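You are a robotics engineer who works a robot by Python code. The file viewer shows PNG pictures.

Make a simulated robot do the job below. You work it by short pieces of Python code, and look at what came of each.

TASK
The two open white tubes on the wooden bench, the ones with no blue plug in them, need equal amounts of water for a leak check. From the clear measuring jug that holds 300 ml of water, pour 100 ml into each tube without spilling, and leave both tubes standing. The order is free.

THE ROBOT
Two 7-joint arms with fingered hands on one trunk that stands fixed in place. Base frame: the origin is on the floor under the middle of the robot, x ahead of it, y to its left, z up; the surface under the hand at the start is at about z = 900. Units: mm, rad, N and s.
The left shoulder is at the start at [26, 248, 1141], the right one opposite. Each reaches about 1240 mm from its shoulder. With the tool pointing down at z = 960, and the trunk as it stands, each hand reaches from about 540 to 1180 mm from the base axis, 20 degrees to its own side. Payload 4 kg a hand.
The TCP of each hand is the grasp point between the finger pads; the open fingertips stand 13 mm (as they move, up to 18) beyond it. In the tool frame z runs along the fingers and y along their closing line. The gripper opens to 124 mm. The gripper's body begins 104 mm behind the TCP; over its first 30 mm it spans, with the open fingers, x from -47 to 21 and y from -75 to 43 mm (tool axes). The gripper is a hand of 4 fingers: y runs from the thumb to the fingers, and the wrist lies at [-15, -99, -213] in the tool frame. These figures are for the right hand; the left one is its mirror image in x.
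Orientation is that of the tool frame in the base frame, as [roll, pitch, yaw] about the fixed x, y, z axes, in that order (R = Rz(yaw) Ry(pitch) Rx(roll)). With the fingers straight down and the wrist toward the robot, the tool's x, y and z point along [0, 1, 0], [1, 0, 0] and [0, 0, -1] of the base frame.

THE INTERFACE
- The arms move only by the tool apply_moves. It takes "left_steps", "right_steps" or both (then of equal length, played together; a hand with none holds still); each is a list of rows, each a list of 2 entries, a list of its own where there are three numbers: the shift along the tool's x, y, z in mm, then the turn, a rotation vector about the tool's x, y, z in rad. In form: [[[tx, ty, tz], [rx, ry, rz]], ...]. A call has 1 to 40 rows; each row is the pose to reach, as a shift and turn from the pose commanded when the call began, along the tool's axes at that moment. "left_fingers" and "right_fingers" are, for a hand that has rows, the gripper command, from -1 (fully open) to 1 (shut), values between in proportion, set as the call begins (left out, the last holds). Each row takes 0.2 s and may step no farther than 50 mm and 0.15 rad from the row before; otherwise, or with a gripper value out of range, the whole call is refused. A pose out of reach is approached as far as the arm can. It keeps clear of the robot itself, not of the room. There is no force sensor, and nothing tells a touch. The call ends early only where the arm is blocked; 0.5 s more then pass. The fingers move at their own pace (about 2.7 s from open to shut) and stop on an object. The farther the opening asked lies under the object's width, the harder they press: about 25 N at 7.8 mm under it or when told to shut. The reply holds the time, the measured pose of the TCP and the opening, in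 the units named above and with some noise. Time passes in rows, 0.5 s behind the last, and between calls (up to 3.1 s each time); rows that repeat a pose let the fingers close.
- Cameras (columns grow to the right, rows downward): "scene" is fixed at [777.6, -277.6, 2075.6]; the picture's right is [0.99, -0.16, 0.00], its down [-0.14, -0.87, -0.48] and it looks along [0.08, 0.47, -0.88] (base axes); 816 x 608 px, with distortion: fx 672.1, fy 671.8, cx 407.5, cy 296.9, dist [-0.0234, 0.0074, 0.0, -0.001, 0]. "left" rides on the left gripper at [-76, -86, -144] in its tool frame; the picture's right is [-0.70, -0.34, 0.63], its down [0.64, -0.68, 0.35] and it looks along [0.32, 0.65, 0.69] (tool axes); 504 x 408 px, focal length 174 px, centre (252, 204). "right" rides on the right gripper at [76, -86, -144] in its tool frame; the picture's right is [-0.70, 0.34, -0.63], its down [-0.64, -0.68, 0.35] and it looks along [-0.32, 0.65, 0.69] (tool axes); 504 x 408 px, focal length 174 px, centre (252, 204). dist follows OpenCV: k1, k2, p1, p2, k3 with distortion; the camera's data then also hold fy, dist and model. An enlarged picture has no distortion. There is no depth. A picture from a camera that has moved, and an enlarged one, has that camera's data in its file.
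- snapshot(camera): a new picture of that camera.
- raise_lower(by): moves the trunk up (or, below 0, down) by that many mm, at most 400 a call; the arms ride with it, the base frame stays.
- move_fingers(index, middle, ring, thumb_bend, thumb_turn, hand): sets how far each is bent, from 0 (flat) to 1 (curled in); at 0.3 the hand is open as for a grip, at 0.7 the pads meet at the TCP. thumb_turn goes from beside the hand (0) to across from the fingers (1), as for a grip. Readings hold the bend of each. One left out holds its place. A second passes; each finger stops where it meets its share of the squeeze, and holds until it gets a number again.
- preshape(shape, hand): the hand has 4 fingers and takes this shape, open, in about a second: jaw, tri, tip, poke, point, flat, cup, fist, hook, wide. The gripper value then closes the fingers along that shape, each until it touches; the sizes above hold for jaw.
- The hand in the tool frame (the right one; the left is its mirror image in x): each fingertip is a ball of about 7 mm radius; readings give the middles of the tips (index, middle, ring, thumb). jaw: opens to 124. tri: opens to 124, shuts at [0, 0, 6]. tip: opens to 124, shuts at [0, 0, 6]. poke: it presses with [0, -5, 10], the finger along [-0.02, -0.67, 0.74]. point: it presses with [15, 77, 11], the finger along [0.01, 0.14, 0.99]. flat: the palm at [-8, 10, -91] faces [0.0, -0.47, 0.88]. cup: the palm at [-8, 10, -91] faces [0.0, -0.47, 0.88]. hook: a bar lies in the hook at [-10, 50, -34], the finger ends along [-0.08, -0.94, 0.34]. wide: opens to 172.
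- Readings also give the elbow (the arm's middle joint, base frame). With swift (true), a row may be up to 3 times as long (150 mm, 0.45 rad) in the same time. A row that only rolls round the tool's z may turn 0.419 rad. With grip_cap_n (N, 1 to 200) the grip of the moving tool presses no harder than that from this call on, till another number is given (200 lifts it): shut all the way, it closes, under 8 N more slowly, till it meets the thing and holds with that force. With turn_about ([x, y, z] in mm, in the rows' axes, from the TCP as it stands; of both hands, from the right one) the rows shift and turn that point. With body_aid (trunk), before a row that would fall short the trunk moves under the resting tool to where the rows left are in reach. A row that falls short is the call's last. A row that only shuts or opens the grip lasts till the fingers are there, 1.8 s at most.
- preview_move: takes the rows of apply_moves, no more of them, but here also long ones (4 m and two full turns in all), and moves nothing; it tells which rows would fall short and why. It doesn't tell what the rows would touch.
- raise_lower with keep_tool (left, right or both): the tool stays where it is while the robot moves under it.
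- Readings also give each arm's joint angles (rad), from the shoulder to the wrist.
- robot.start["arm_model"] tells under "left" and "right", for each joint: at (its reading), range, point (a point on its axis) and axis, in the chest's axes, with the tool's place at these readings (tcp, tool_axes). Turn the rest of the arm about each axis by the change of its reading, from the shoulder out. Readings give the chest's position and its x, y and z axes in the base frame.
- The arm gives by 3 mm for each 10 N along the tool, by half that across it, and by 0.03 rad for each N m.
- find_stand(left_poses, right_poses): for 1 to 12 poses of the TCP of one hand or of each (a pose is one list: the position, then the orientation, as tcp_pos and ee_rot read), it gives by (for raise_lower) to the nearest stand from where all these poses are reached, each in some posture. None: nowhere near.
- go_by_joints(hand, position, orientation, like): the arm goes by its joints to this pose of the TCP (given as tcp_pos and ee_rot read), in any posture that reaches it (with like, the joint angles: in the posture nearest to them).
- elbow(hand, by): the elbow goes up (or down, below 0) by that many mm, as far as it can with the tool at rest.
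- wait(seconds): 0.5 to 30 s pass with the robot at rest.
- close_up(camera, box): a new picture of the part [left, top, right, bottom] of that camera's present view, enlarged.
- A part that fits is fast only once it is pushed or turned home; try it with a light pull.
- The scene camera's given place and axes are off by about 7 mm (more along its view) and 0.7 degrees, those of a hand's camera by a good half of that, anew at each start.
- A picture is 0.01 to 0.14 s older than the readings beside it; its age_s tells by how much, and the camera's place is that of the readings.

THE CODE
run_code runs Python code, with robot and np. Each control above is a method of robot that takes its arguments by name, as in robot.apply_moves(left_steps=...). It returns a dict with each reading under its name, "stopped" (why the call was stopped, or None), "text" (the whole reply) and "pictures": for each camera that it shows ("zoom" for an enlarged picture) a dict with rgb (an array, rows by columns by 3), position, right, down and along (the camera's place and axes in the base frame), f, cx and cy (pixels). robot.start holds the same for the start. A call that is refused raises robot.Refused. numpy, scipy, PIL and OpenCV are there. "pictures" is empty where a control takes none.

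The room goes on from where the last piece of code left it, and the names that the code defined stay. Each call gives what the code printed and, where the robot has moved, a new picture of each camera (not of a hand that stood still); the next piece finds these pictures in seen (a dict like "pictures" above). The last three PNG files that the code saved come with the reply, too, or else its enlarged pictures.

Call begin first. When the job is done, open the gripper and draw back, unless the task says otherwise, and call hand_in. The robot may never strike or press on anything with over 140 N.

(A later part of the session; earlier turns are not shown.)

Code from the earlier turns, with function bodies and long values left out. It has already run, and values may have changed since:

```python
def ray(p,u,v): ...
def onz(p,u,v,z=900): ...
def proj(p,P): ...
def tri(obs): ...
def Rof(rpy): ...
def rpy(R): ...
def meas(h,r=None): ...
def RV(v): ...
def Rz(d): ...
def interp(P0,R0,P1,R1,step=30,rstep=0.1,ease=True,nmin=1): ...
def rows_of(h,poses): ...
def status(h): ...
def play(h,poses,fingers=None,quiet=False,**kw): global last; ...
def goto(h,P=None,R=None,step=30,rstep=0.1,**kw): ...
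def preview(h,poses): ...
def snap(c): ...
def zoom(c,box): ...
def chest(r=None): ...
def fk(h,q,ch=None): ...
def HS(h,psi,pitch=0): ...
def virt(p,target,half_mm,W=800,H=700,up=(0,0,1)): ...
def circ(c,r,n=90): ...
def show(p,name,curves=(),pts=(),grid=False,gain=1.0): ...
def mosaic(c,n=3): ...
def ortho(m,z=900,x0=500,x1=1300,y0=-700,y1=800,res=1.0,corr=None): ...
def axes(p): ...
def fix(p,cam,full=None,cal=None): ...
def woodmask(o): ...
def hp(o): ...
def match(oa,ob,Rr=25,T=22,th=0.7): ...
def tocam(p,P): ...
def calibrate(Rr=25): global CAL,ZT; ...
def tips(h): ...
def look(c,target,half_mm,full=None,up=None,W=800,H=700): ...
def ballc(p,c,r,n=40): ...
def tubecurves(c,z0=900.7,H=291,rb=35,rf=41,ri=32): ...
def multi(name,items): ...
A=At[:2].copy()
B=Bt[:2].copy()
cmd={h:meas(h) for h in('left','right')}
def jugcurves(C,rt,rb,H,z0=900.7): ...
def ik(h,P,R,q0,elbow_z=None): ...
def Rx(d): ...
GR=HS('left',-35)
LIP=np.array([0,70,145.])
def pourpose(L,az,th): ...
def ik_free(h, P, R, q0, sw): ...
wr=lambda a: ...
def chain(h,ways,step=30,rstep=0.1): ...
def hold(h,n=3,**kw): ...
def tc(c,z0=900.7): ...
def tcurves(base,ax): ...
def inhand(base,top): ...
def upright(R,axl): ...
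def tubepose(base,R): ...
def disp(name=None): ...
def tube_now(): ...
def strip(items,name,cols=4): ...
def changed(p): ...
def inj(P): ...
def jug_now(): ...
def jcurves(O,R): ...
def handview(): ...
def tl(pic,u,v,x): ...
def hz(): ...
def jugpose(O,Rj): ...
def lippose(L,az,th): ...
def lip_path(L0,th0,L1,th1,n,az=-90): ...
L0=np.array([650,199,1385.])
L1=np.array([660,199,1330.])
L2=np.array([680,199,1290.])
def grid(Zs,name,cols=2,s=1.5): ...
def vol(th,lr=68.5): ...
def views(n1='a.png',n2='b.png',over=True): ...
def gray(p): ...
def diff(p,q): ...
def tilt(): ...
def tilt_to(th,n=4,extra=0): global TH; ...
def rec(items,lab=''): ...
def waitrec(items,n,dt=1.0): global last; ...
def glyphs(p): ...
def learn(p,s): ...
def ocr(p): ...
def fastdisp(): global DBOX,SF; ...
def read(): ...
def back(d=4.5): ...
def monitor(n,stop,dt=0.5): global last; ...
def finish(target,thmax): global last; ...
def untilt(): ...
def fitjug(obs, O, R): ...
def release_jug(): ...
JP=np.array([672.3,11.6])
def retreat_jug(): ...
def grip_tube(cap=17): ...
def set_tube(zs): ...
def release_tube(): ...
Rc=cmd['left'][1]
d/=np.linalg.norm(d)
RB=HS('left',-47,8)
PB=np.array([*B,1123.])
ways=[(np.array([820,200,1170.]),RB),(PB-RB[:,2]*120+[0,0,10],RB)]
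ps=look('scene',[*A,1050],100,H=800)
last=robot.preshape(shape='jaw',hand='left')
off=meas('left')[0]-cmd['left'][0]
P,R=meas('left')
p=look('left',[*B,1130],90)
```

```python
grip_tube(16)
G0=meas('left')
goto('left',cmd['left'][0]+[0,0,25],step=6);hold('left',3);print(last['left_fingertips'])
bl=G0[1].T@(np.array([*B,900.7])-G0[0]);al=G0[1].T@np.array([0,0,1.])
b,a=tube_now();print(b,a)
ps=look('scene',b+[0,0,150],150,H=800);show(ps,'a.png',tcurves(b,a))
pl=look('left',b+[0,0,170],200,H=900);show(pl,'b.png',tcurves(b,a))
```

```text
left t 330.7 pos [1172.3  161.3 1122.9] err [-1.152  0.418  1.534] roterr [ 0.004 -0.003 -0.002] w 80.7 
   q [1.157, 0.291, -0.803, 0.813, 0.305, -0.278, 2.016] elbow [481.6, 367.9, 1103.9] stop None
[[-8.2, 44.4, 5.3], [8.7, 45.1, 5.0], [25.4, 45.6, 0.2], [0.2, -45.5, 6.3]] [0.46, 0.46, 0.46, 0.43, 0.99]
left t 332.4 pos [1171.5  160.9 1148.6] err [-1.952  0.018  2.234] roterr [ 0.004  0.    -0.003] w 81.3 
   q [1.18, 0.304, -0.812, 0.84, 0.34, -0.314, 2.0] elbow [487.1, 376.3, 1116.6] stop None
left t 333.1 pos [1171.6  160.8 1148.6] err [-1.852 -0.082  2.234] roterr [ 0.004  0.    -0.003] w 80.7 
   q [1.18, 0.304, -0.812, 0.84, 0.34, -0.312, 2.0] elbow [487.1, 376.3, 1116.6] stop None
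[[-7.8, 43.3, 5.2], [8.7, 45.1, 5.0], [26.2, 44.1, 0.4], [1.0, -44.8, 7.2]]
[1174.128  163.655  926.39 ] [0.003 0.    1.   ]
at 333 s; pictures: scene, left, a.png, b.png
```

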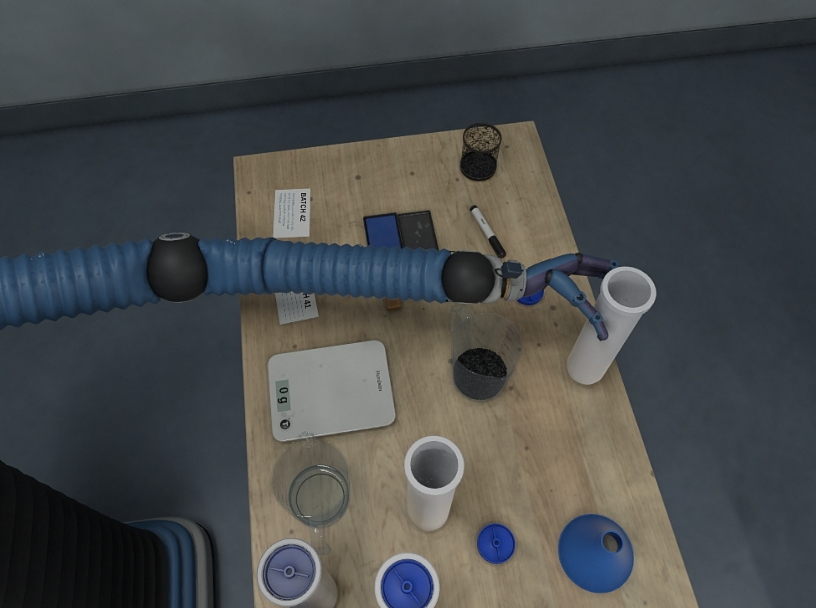

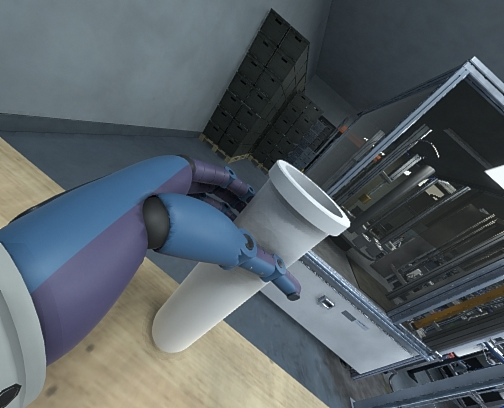

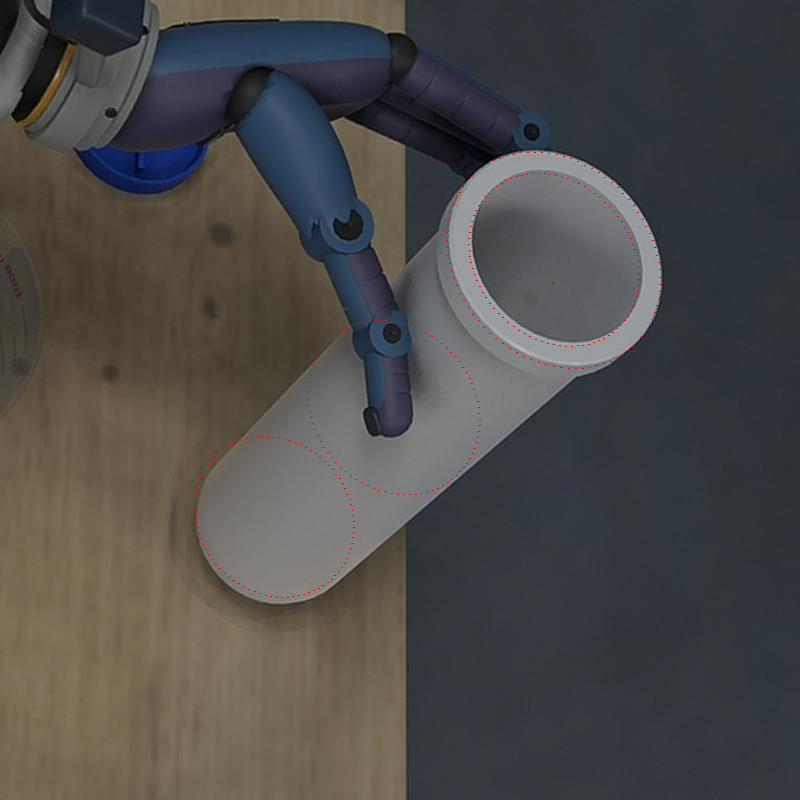

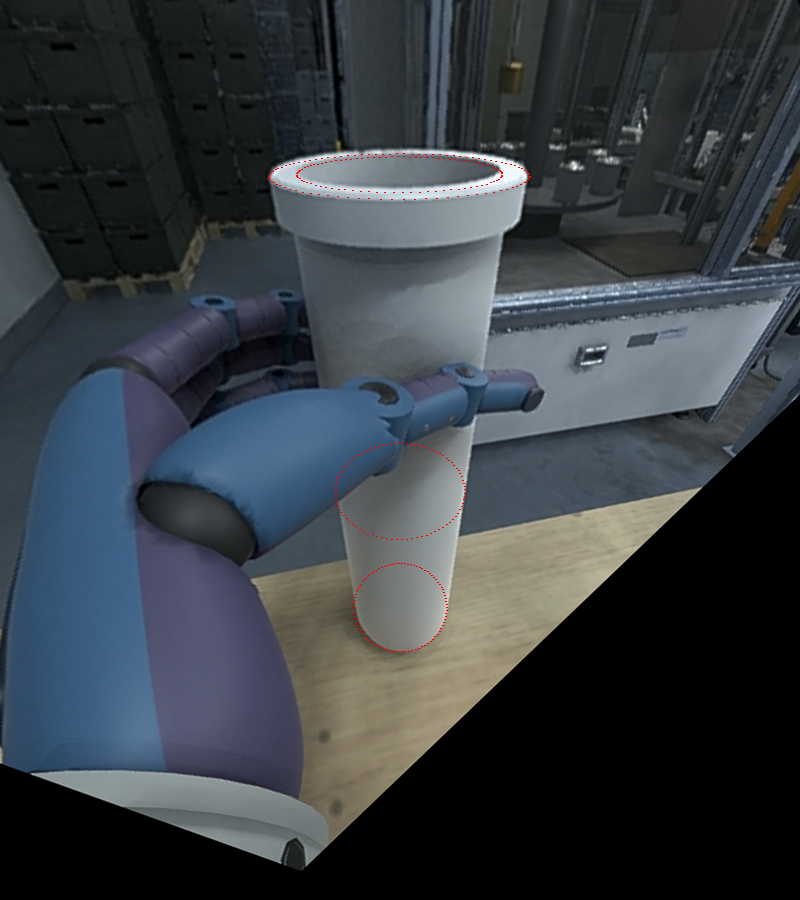

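```python
RU=upright(cmd['left'][1],al);RU2=Rz(-8)@RU
ways=[tubepose([1165,170,1090],RU),tubepose([780,200,1090],RU2),tubepose([739,199,1040],RU2),tubepose([739,199,928],RU2)]
r=robot.preview_move(left_steps=rows_of('left',ways));print(r['text'])
if 'every row' in r['text']:
    for w in ways: play('left',chain('left',[w],step=22))
    b,a=tube_now();print(b,a)
    ps=look('scene',b+[0,0,150],120,H=900);show(ps,'a.png',tcurves(b,a))
    pl=look('left',b+[0,0,170],200,H=900);show(pl,'b.png',tcurves(b,a))
```

```text
every row is in reach
left fingertips at the last pose, as now bent (base frame): [[774.0, 217.0, 1159.0], [773.0, 220.0, 1142.0], [768.0, 225.0, 1126.0], [701.0, 167.0, 1150.0]]
left t 335.8 pos [1159.5  166.2 1313.6] err [-2.262 -0.897  1.4  ] roterr [-0.     0.003 -0.003] w 80.8 
   q [1.353, 0.367, -0.88, 0.939, 0.522, -0.499, 1.951] elbow [499.3, 406.7, 1196.5] stop None
left t 341.5 pos [ 775.8  199.2 1314.7] err [-0.59   1.624  2.5  ] roterr [0.001 0.001 0.005] w 80.5 
   q [0.96, 0.929, -0.691, 2.103, 0.485, -0.876, 2.281] elbow [296.2, 647.2, 1119.3] stop None
left t 343.5 pos [ 734.4  197.5 1263.9] err [-0.99   0.924  1.7  ] roterr [ 0.003  0.001 -0.006] w 80.5 
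   q [0.824, 0.977, -0.667, 2.203, 0.384, -0.85, 2.358] elbow [256.0, 667.4, 1093.8] stop None
left t 345.4 pos [ 733.2  197.8 1151.9] err [-2.19   1.224  1.7  ] roterr [ 0.003  0.001 -0.006] w 79.2 
   q [0.609, 0.96, -0.656, 2.175, 0.161, -0.719, 2.431] elbow [217.0, 660.6, 1040.3] stop None
[736.575 200.831 929.704] [ 0.001 -0.003  1.   ]
at 345 s; pictures: scene, left, a.png, b.png
```

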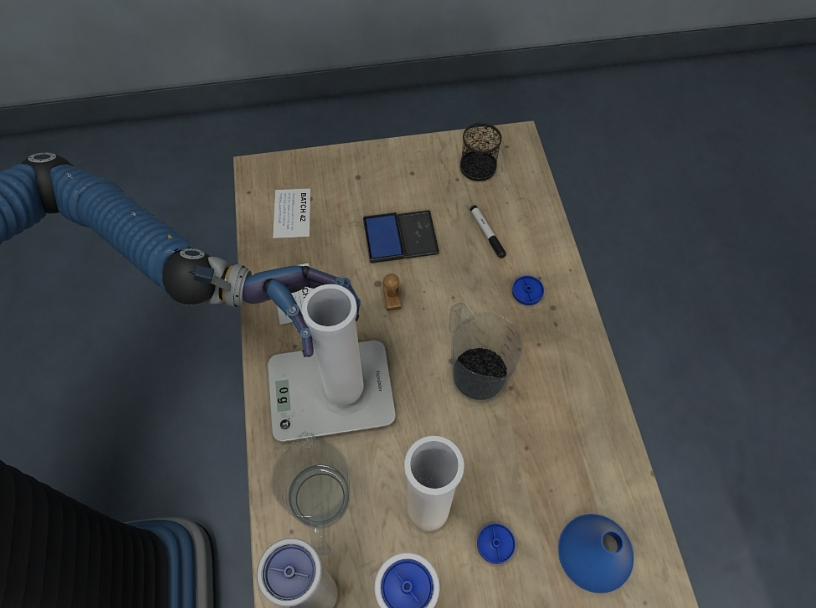

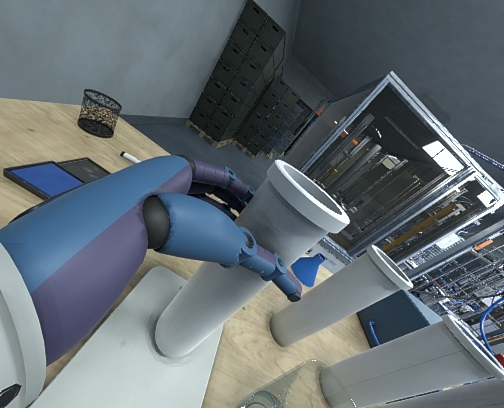

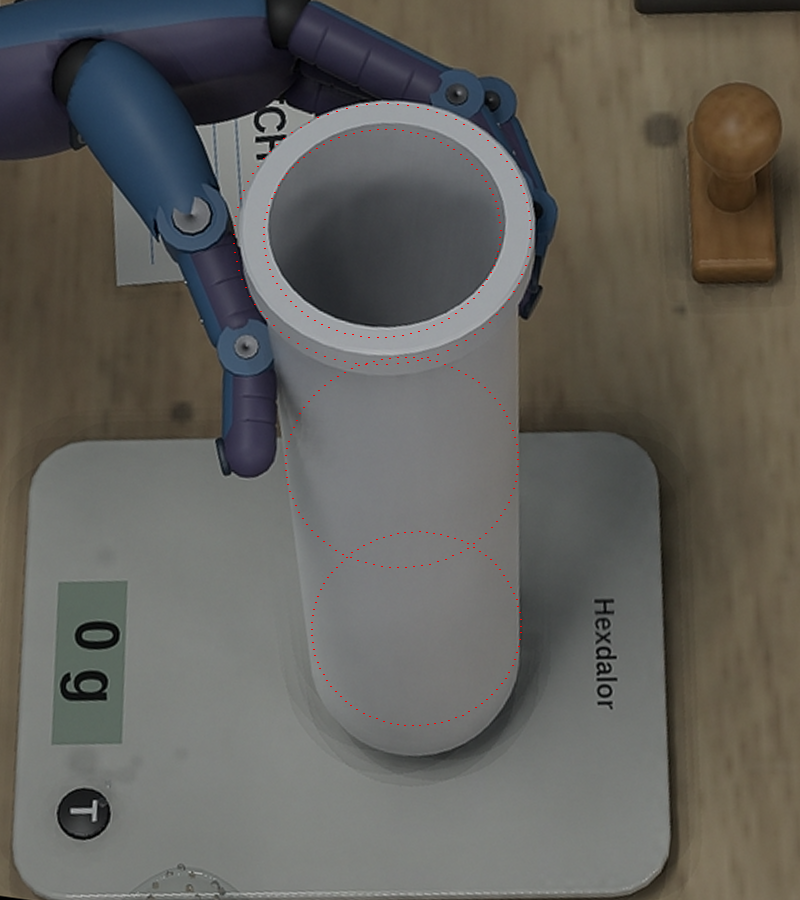

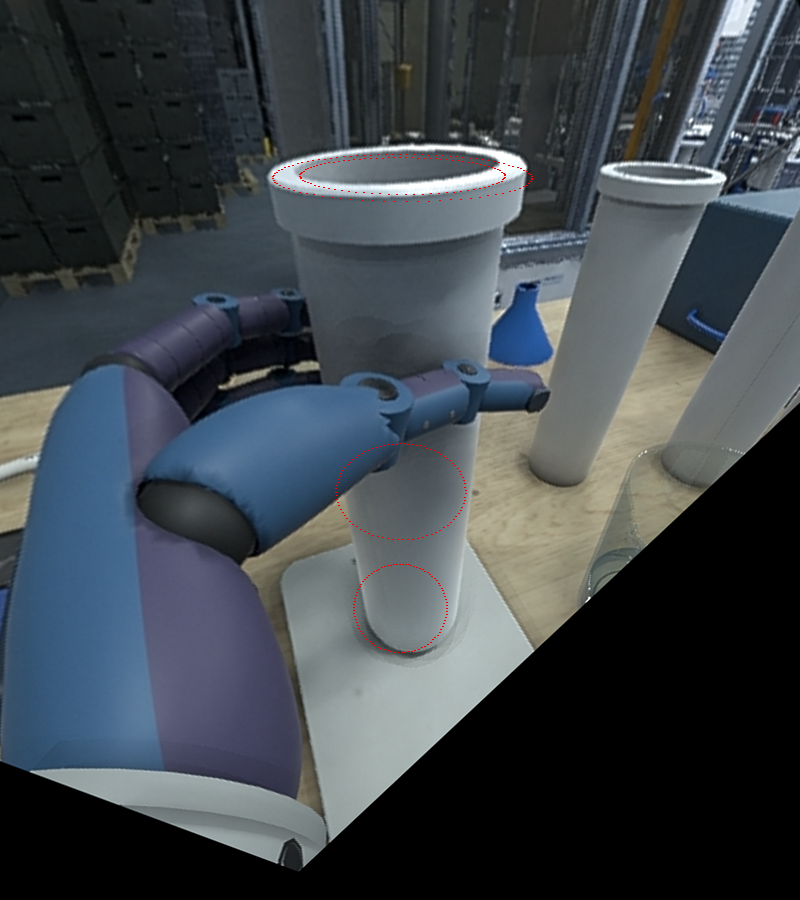

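```python
top=onz(ps,387,225,b[2]+286.5)
bl,al=inhand(b+[-1.3,-9,0.3],top);RU=upright(cmd['left'][1],al)
play('left',chain('left',[tubepose([739,199,926],RU)],step=4,rstep=0.02))
b,a=tube_now();print(b,a)
ps=look('scene',b+[0,0,150],120,H=900);show(ps,'a.png',tcurves(b,a))
def touch_scale(minw):
    z=tube_now()[0][2];goto('left',cmd['left'][0]-[0,0,max(0,z-922)],step=2,quiet=True)
    for i in range(10):
        hold('left',2,quiet=True);v=read();print(round(tube_now()[0][2],1),v)
        if v is None or v>minw: break
        goto('left',cmd['left'][0]-[0,0,1.0 if v==0 else 0.6],step=2,quiet=True)
touch_scale(60)
b,a=tube_now();ps=look('scene',b+[0,0,150],120,H=900);show(ps,'b.png',tcurves(b,a))
```

```text
left t 346.5 pos [ 732.8  198.  1149.9] err [-1.777  1.068  1.967] roterr [-0.001 -0.001 -0.005] w 79.2 
   q [0.614, 0.962, -0.667, 2.175, 0.154, -0.723, 2.405] elbow [216.4, 661.6, 1044.3] stop None
[737.477 199.87  927.971] [-0.001  0.001  1.   ]
922.6 0
920.0 0
920.0 0
918.9 131
at 352 s; pictures: scene, left, a.png, b.png
```

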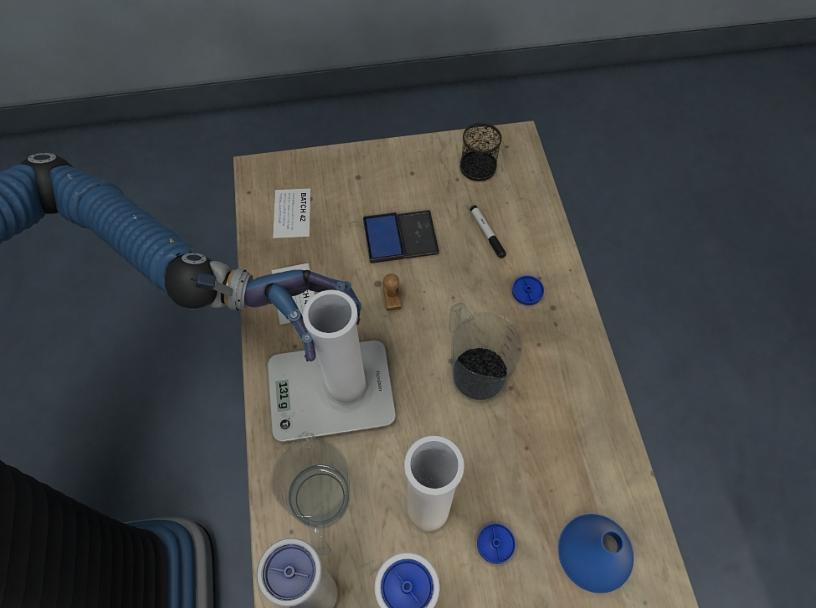

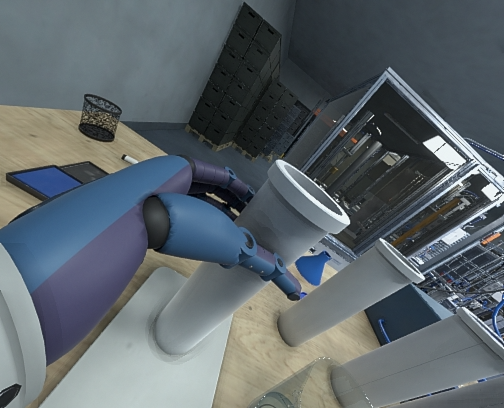

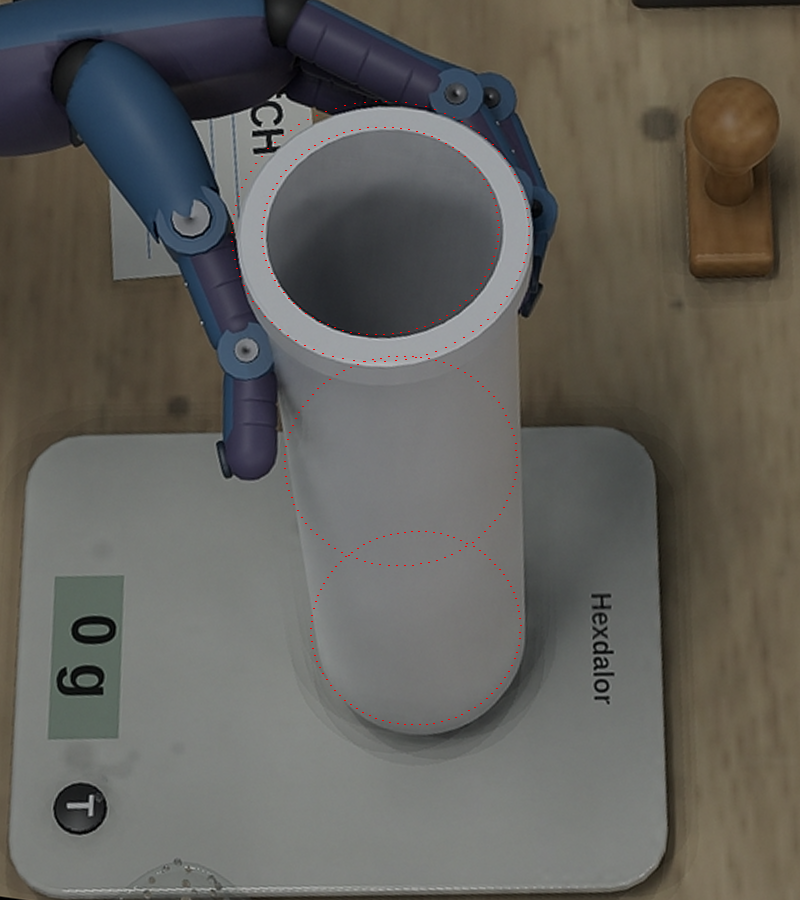

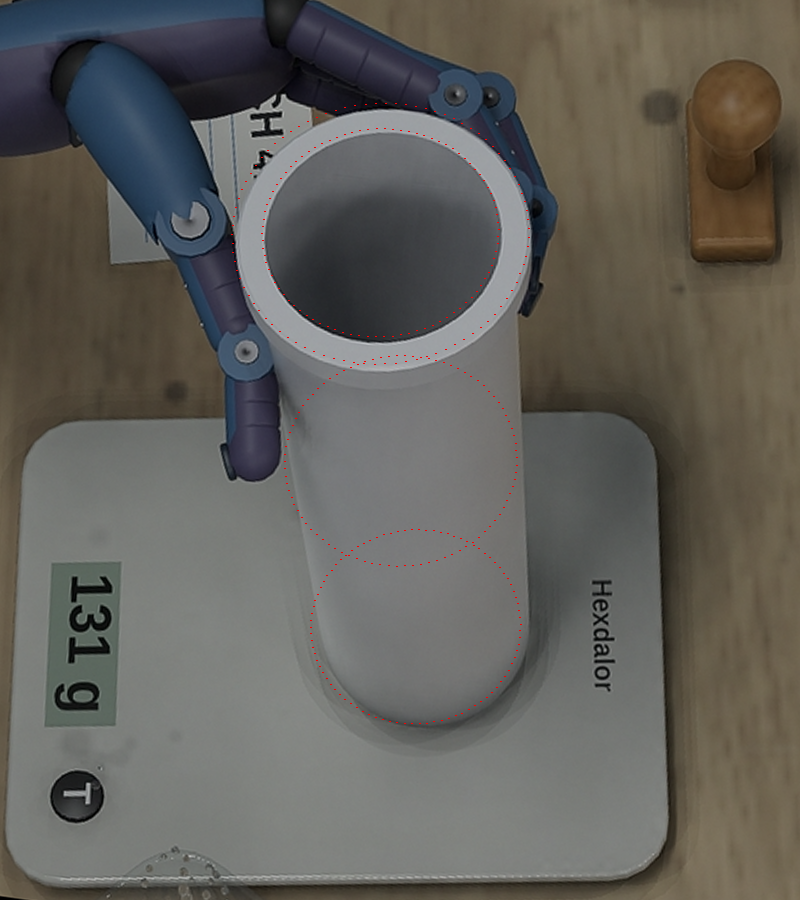

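```python
release_tube();print(read())
pl=look('left',[739,199,1180],70)
Rc=cmd['left'][1];d=np.array([Rc[0,2],Rc[1,2],0]);d/=np.linalg.norm(d)
play('left',chain('left',[(cmd['left'][0]-d*110,Rc),([570,220,1060],HS('left',-45,0))]))
last=robot.preshape(shape='wide',hand='left')
PJ=np.array([*JP,900.7+66])-GR[:,1]*11+GR[:,2]*22
play('left',chain('left',[(PJ-GR[:,2]*135+GR[:,1]*5+[0,0,25],GR)]),fingers=-0.85,grip_cap_n=30)
print(read(),last['left_fingertips'])
ps=look('scene',[739,199,1205],60);show(ps,'a.png',tc([740,199],918.6));show(pl,'b.png',tc([740,199],918.6))
pS=look('scene',[JP[0]-20,JP[1],975],130,H=800);show(pS,'c.png',jugcurves(JP,59.7,50,145),tips('left'),gain=1.3)
```

```text
left t 356.5 pos [ 733.   197.3 1140.8] err [-1.577  0.368  1.838] roterr [-0.001 -0.001 -0.005] w 114.1 
   q [0.604, 0.962, -0.674, 2.169, 0.129, -0.712, 2.421] elbow [213.8, 664.2, 1039.7] stop None
120
left t 359.8 pos [ 568.4  218.6 1062.4] err [-1.6 -1.4  2.4] roterr [ 0.001 -0.001 -0.005] w 114.1 
   q [-0.112, 0.787, -0.272, 2.445, -0.384, -0.721, 2.594] elbow [0.9, 610.4, 906.8] stop None
left t 363.9 pos [575.5  72.1 993.6] err [-0.794  0.601  1.9  ] roterr [ 0.001  0.002 -0.002] w 160.1 
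   q [-0.065, 0.344, -0.559, 2.321, -0.836, -0.883, 2.492] elbow [9.2, 407.1, 788.0] stop None
120 [[-7.4, 85.5, -7.7], [8.9, 86.6, -7.2], [26.3, 87.6, -11.2], [0.0, -86.0, -10.3]]
at 364 s; pictures: scene, left, a.png, b.png, c.png
```

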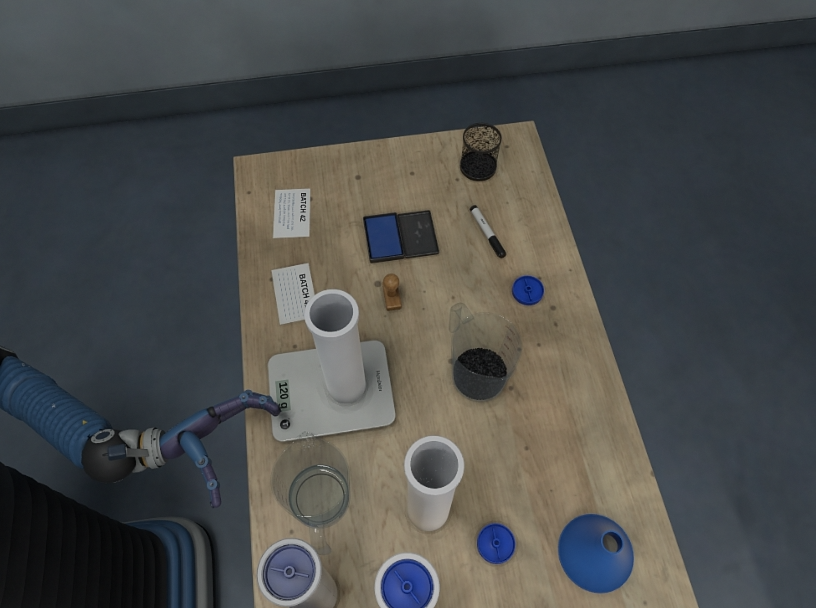

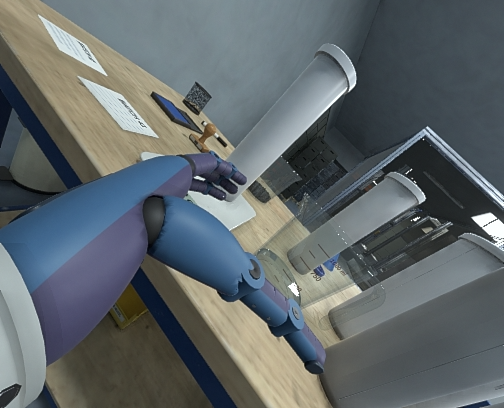

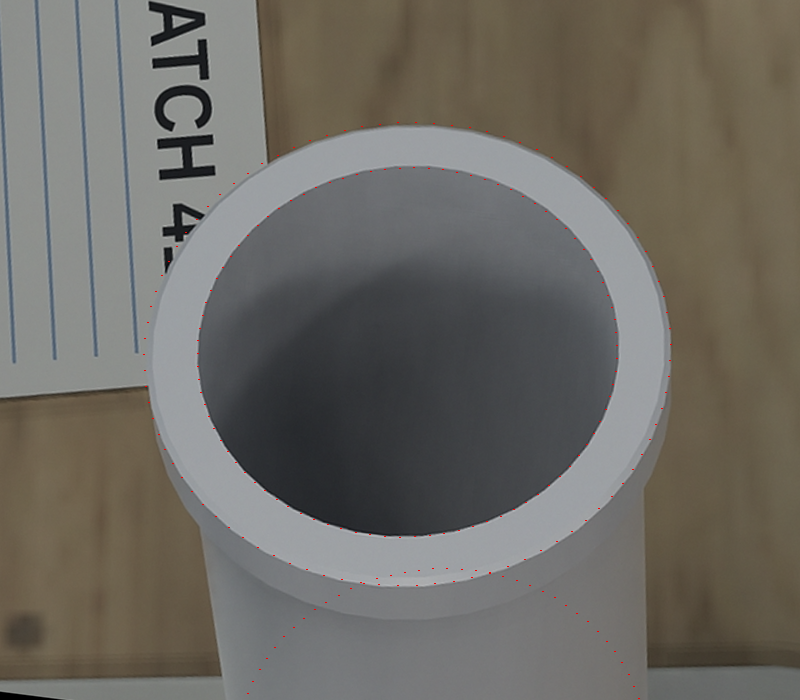

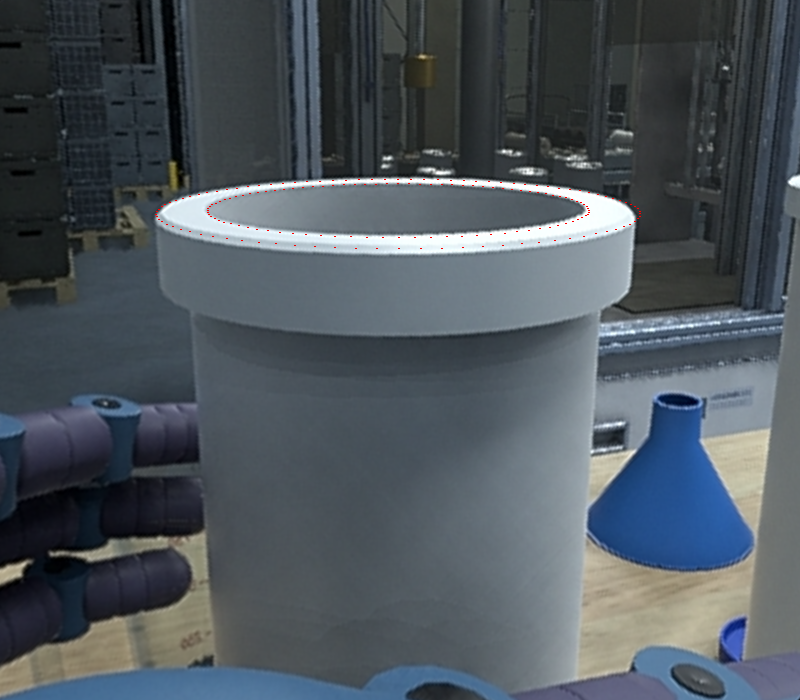

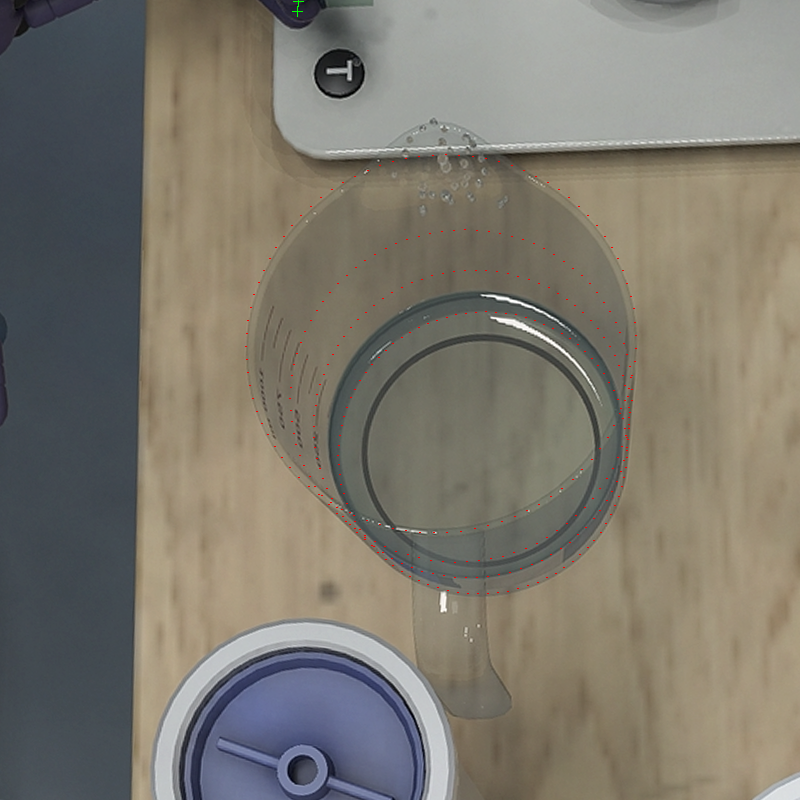

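```python
TS=np.array([740.1,199.0,1205.])
off=np.array([-2.3,0.9,1.8])
play('left',chain('left',[(PJ-GR[:,2]*35+GR[:,1]*3+[0,0,14]-off,GR),(PJ-GR[:,2]*8+[0,0,1]-off,GR)],step=12))
hold('left',3,fingers=-0.7,quiet=True)
goto('left',PJ-off,step=4)
P,R=meas('left');print('jug centre in tool',R.T@(np.array([*JP,P[2]])-P))
p=look('scene',[JP[0]-20,JP[1],975],110,H=800);show(p,'a.png',[circ([*JP,P[2]],54.4),circ([*JP,1045.7],59.7)],tips('left'),gain=1.3)
hold('left',8,fingers=1,grip_cap_n=6);print(last['left_fingertips'])
hold('left',5,fingers=1,grip_cap_n=14);print(last['left_fingertips'])
hold('left',6,fingers=1,grip_cap_n=25);print(last['left_fingertips'])
GJ_meas=meas('left');Z0=hz()
pS0=look('scene',[JP[0],JP[1]-10,975],110,H=800);show(pS0,'b.png',gain=1.3)
```

```text
left t 367.7 pos [680.4  -5.5 967.6] err [0.641 0.841 1.7  ] roterr [-0.     0.002 -0.003] w 160.1 
   q [0.115, 0.18, -0.606, 2.047, -0.881, -0.841, 2.512] elbow [100.2, 321.0, 776.8] stop None
left t 370.3 pos [684.9  -9.4 965.9] err [-1.412  1.529  1.   ] roterr [ 0.001  0.002 -0.002] w 144.8 
   q [0.124, 0.169, -0.606, 2.033, -0.885, -0.836, 2.512] elbow [101.4, 316.5, 777.6] stop None
jug centre in tool [  0.058   9.923 -22.389]
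left t 372.6 pos [684.7  -9.7 965.7] err [-1.612  1.229  0.8  ] roterr [-0.001  0.002 -0.001] w 109.9 
   q [0.122, 0.169, -0.606, 2.033, -0.89, -0.834, 2.515] elbow [98.3, 312.9, 773.9] stop None
[[-8.3, 76.7, -1.1], [8.6, 63.9, 4.4], [25.1, 66.2, 0.1], [0.2, -66.2, 2.5]]
left t 373.7 pos [684.9  -9.5 965.9] err [-1.412  1.429  1.   ] roterr [-0.001  0.002 -0.001] w 119.6 
   q [0.122, 0.168, -0.604, 2.032, -0.89, -0.834, 2.517] elbow [98.3, 312.9, 773.9] stop None
[[-8.8, 72.0, 0.4], [8.5, 62.4, 5.8], [25.2, 64.2, 0.7], [0.1, -62.1, 4.2]]
left t 375.0 pos [684.9  -9.5 966.1] err [-1.412  1.429  1.2  ] roterr [-0.002 -0.    -0.002] w 117.2 
   q [0.122, 0.168, -0.604, 2.032, -0.892, -0.833, 2.517] elbow [98.3, 312.9, 773.9] stop None
[[-7.7, 69.2, 1.2], [9.1, 61.2, 6.3], [26.3, 62.9, 0.6], [0.2, -57.2, 5.0]]
at 375 s; pictures: scene, left, a.png, b.png
```

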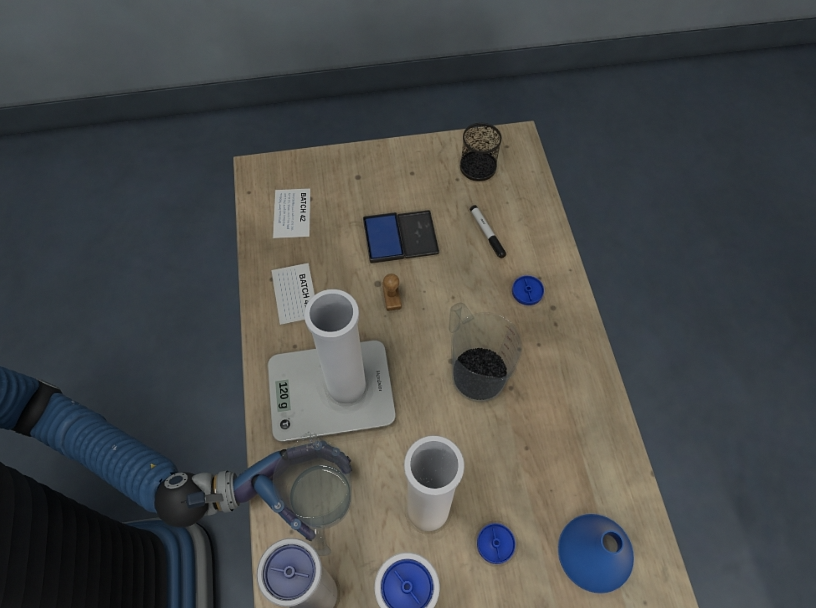

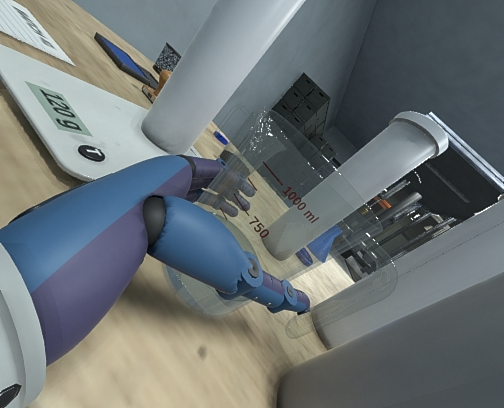

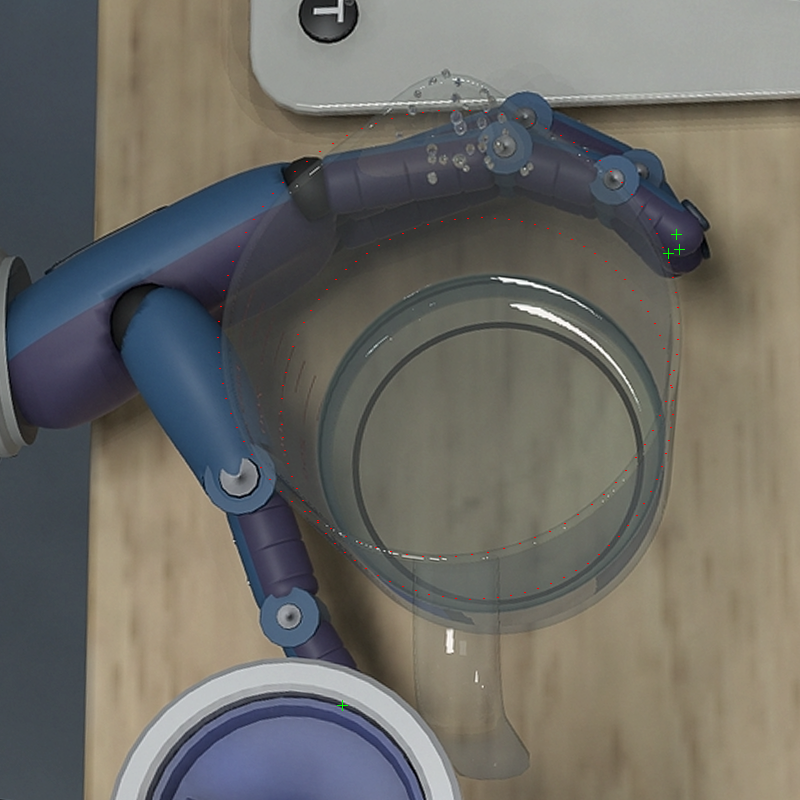

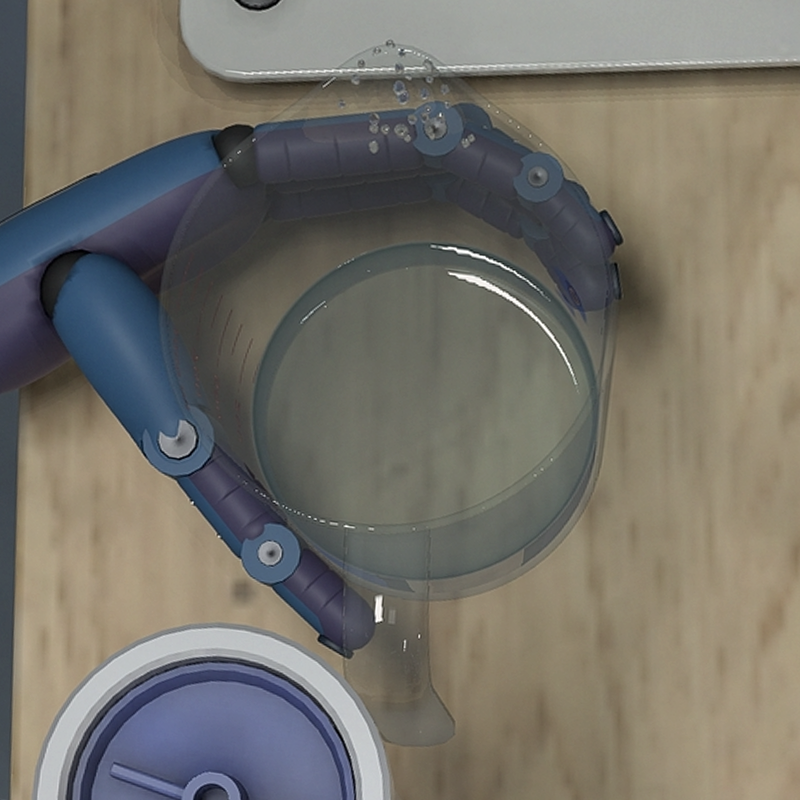

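```python
a=onz(pS0,159,290,1045.7);b=onz(pS0,617,290,1045.7);c=onz(pS0,388,527,1045.7);l=onz(pS0,390,43,1045.7)
C=np.array([(a[0]+b[0])/2,c[1]+59.7]);yaw=np.degrees(np.arctan2(-(l[0]-C[0]),l[1]-C[1]));print(C,yaw)
O0=np.array([*C,900.7]);Rj0=Rz(yaw)
JO=GJ_meas[1].T@(O0-GJ_meas[0]);JR=GJ_meas[1].T@Rj0
goto('left',cmd['left'][0]+[0,0,22],step=5);last=robot.wait(seconds=1.5);Z1=hz();print(last['left_fingertips'])
grid([Z0,Z1],'a.png')
O,R=jug_now();p=look('scene',O+[0,-10,75],110,H=800);show(p,'b.png',jcurves(O,R),[O+R@LIP],gain=1.3)
```

```text
[675.468  10.431] -0.6544808498872284
left t 376.7 pos [683.1  -9.6 988.6] err [-3.212  1.329  1.7  ] roterr [-0.001  0.004 -0.002] w 106.1 
   q [0.143, 0.168, -0.607, 2.065, -0.846, -0.871, 2.468] elbow [111.7, 313.9, 779.2] stop None
[[-7.1, 66.8, 2.5], [9.3, 59.8, 6.5], [25.8, 61.8, 0.4], [1.1, -58.0, 4.5]]
at 378 s; pictures: scene, left, a.png, b.png
```

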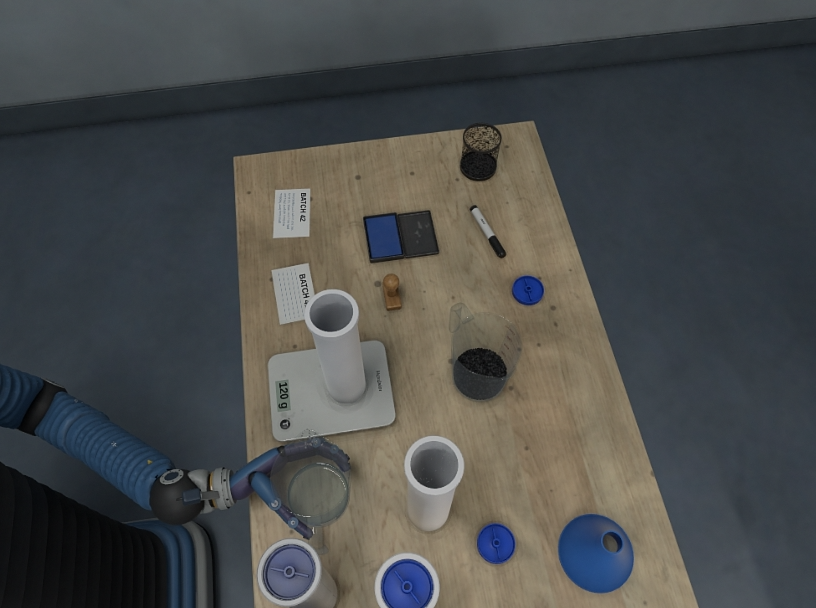

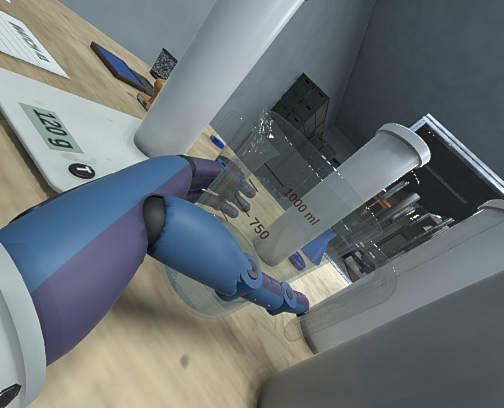

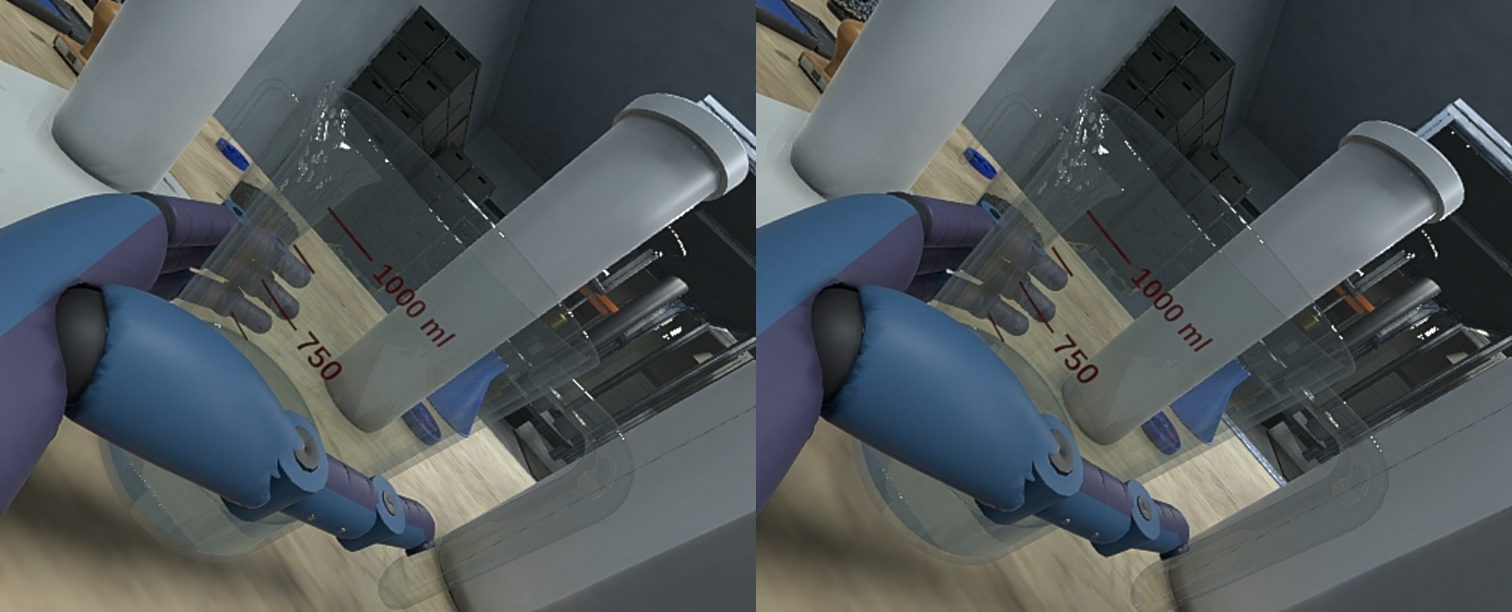

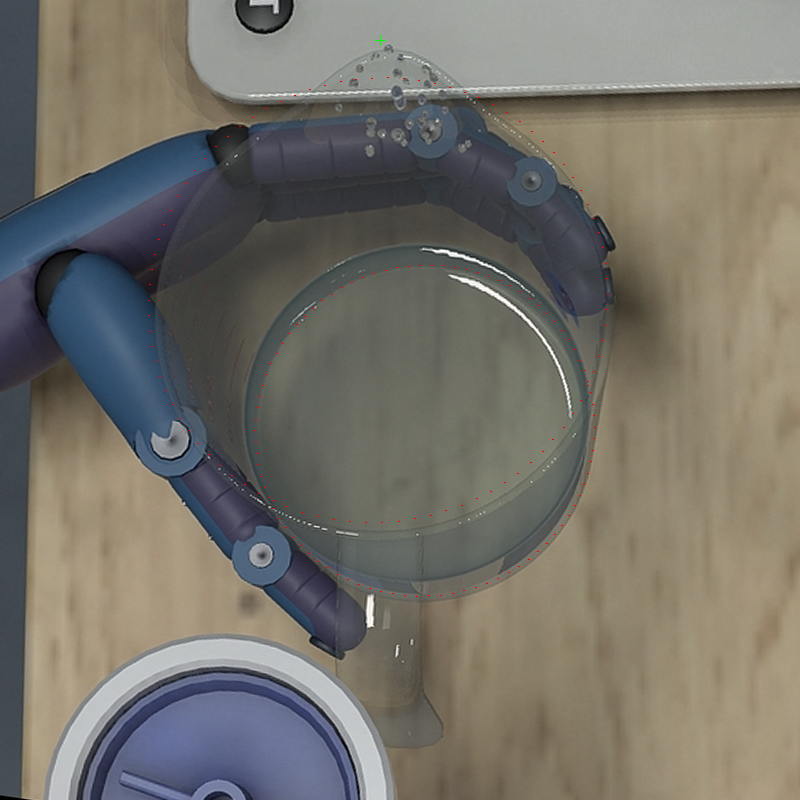

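```python
ways=[jugpose([668,26,1000],Rz(0)),jugpose([665,30,1240],Rz(0)),jugpose([665,55,1245],Rz(-45)),jugpose([650,70,1245],Rz(-90)),jugpose([580,199,1240],Rz(-90))]
tail=[lippose([670,199,1300],-90,45),lippose([735,199,1223],-90,62),lippose([740,199,1220],-90,80)]
ok=True
for i,w in enumerate(ways):
    r=robot.preview_move(left_steps=rows_of('left',ways[i:]+tail))
    if 'every row' not in r['text']: print(r['text']);ok=False;break
    play('left',chain('left',[w],step=20,rstep=0.06))
if ok:
    play('left',lip_path(L0,0,L1,25,14));play('left',lip_path(L1,25,L2,45,14));print(last['left_fingertips'])
    O,R=jug_now();print(O+R@LIP,np.degrees(rpy(R)))
    pS=look('scene',O+R@[0,10,95],120,H=800);show(pS,'b.png',jcurves(O,R),[O+R@LIP],gain=1.4)
    H1=handview();show(H1,'a.png',jcurves(O,R),[O+R@LIP],gain=1.3)
```

```text
left t 380.1 pos [ 677.3    6.9 1067.1] err [-0.359  0.722  1.7  ] roterr [ 0.001  0.003 -0.   ] w 106.0 
   q [0.251, 0.23, -0.639, 2.185, -0.712, -1.044, 2.384] elbow [164.0, 346.5, 797.2] stop None
left t 384.3 pos [ 674.3   10.8 1306. ] err [-0.359  0.622  0.6  ] roterr [ 0.     0.004 -0.003] w 105.7 
   q [0.712, 0.218, -0.642, 2.321, -0.386, -1.52, 2.192] elbow [367.7, 336.8, 916.9] stop None
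left t 388.5 pos [ 656.7   34.1 1312.3] err [-1.114 -0.054  1.9  ] roterr [ 0.001  0.004 -0.   ] w 106.3 
   q [0.731, 0.613, -0.483, 2.236, 0.721, -0.82, 1.939] elbow [323.8, 531.9, 980.5] stop None
left t 392.9 pos [ 631.6   59.9 1312.8] err [ 1.422 -0.441  2.4  ] roterr [-0.001  0.003 -0.001] w 106.2 
   q [0.857, 0.634, -0.511, 1.869, 2.103, -0.955, 0.826] elbow [357.4, 542.1, 1029.3] stop None
left t 396.2 pos [ 559.4  190.  1307.2] err [-0.778  0.659  1.8  ] roterr [-0.001  0.003 -0.001] w 107.0 
   q [0.649, 0.836, -0.284, 1.99, 2.29, -1.044, 0.756] elbow [252.0, 626.6, 1020.5] stop None
left t 399.2 pos [ 543.7  188.4 1297.4] err [-1.253 -0.941  1.582] roterr [ 0.006 -0.    -0.   ] w 107.1 
   q [0.604, 0.942, -0.34, 2.051, 2.367, -0.976, 1.101] elbow [216.2, 662.3, 1044.8] stop None
left t 402.1 pos [ 558.5  190.3 1298.6] err [-1.701  0.959  1.372] roterr [ 0.003 -0.002 -0.006] w 107.5 
   q [0.642, 0.995, -0.428, 2.039, 2.436, -0.948, 1.368] elbow [212.6, 677.7, 1070.0] stop None
[[-6.0, 67.9, 1.2], [9.6, 60.6, 5.2], [26.2, 62.1, 1.9], [0.6, -57.8, 5.4]]
[ 678.372  199.26  1291.686] [-44.863   0.157 -90.343]
at 402 s; pictures: scene, left, b.png, a.png
```

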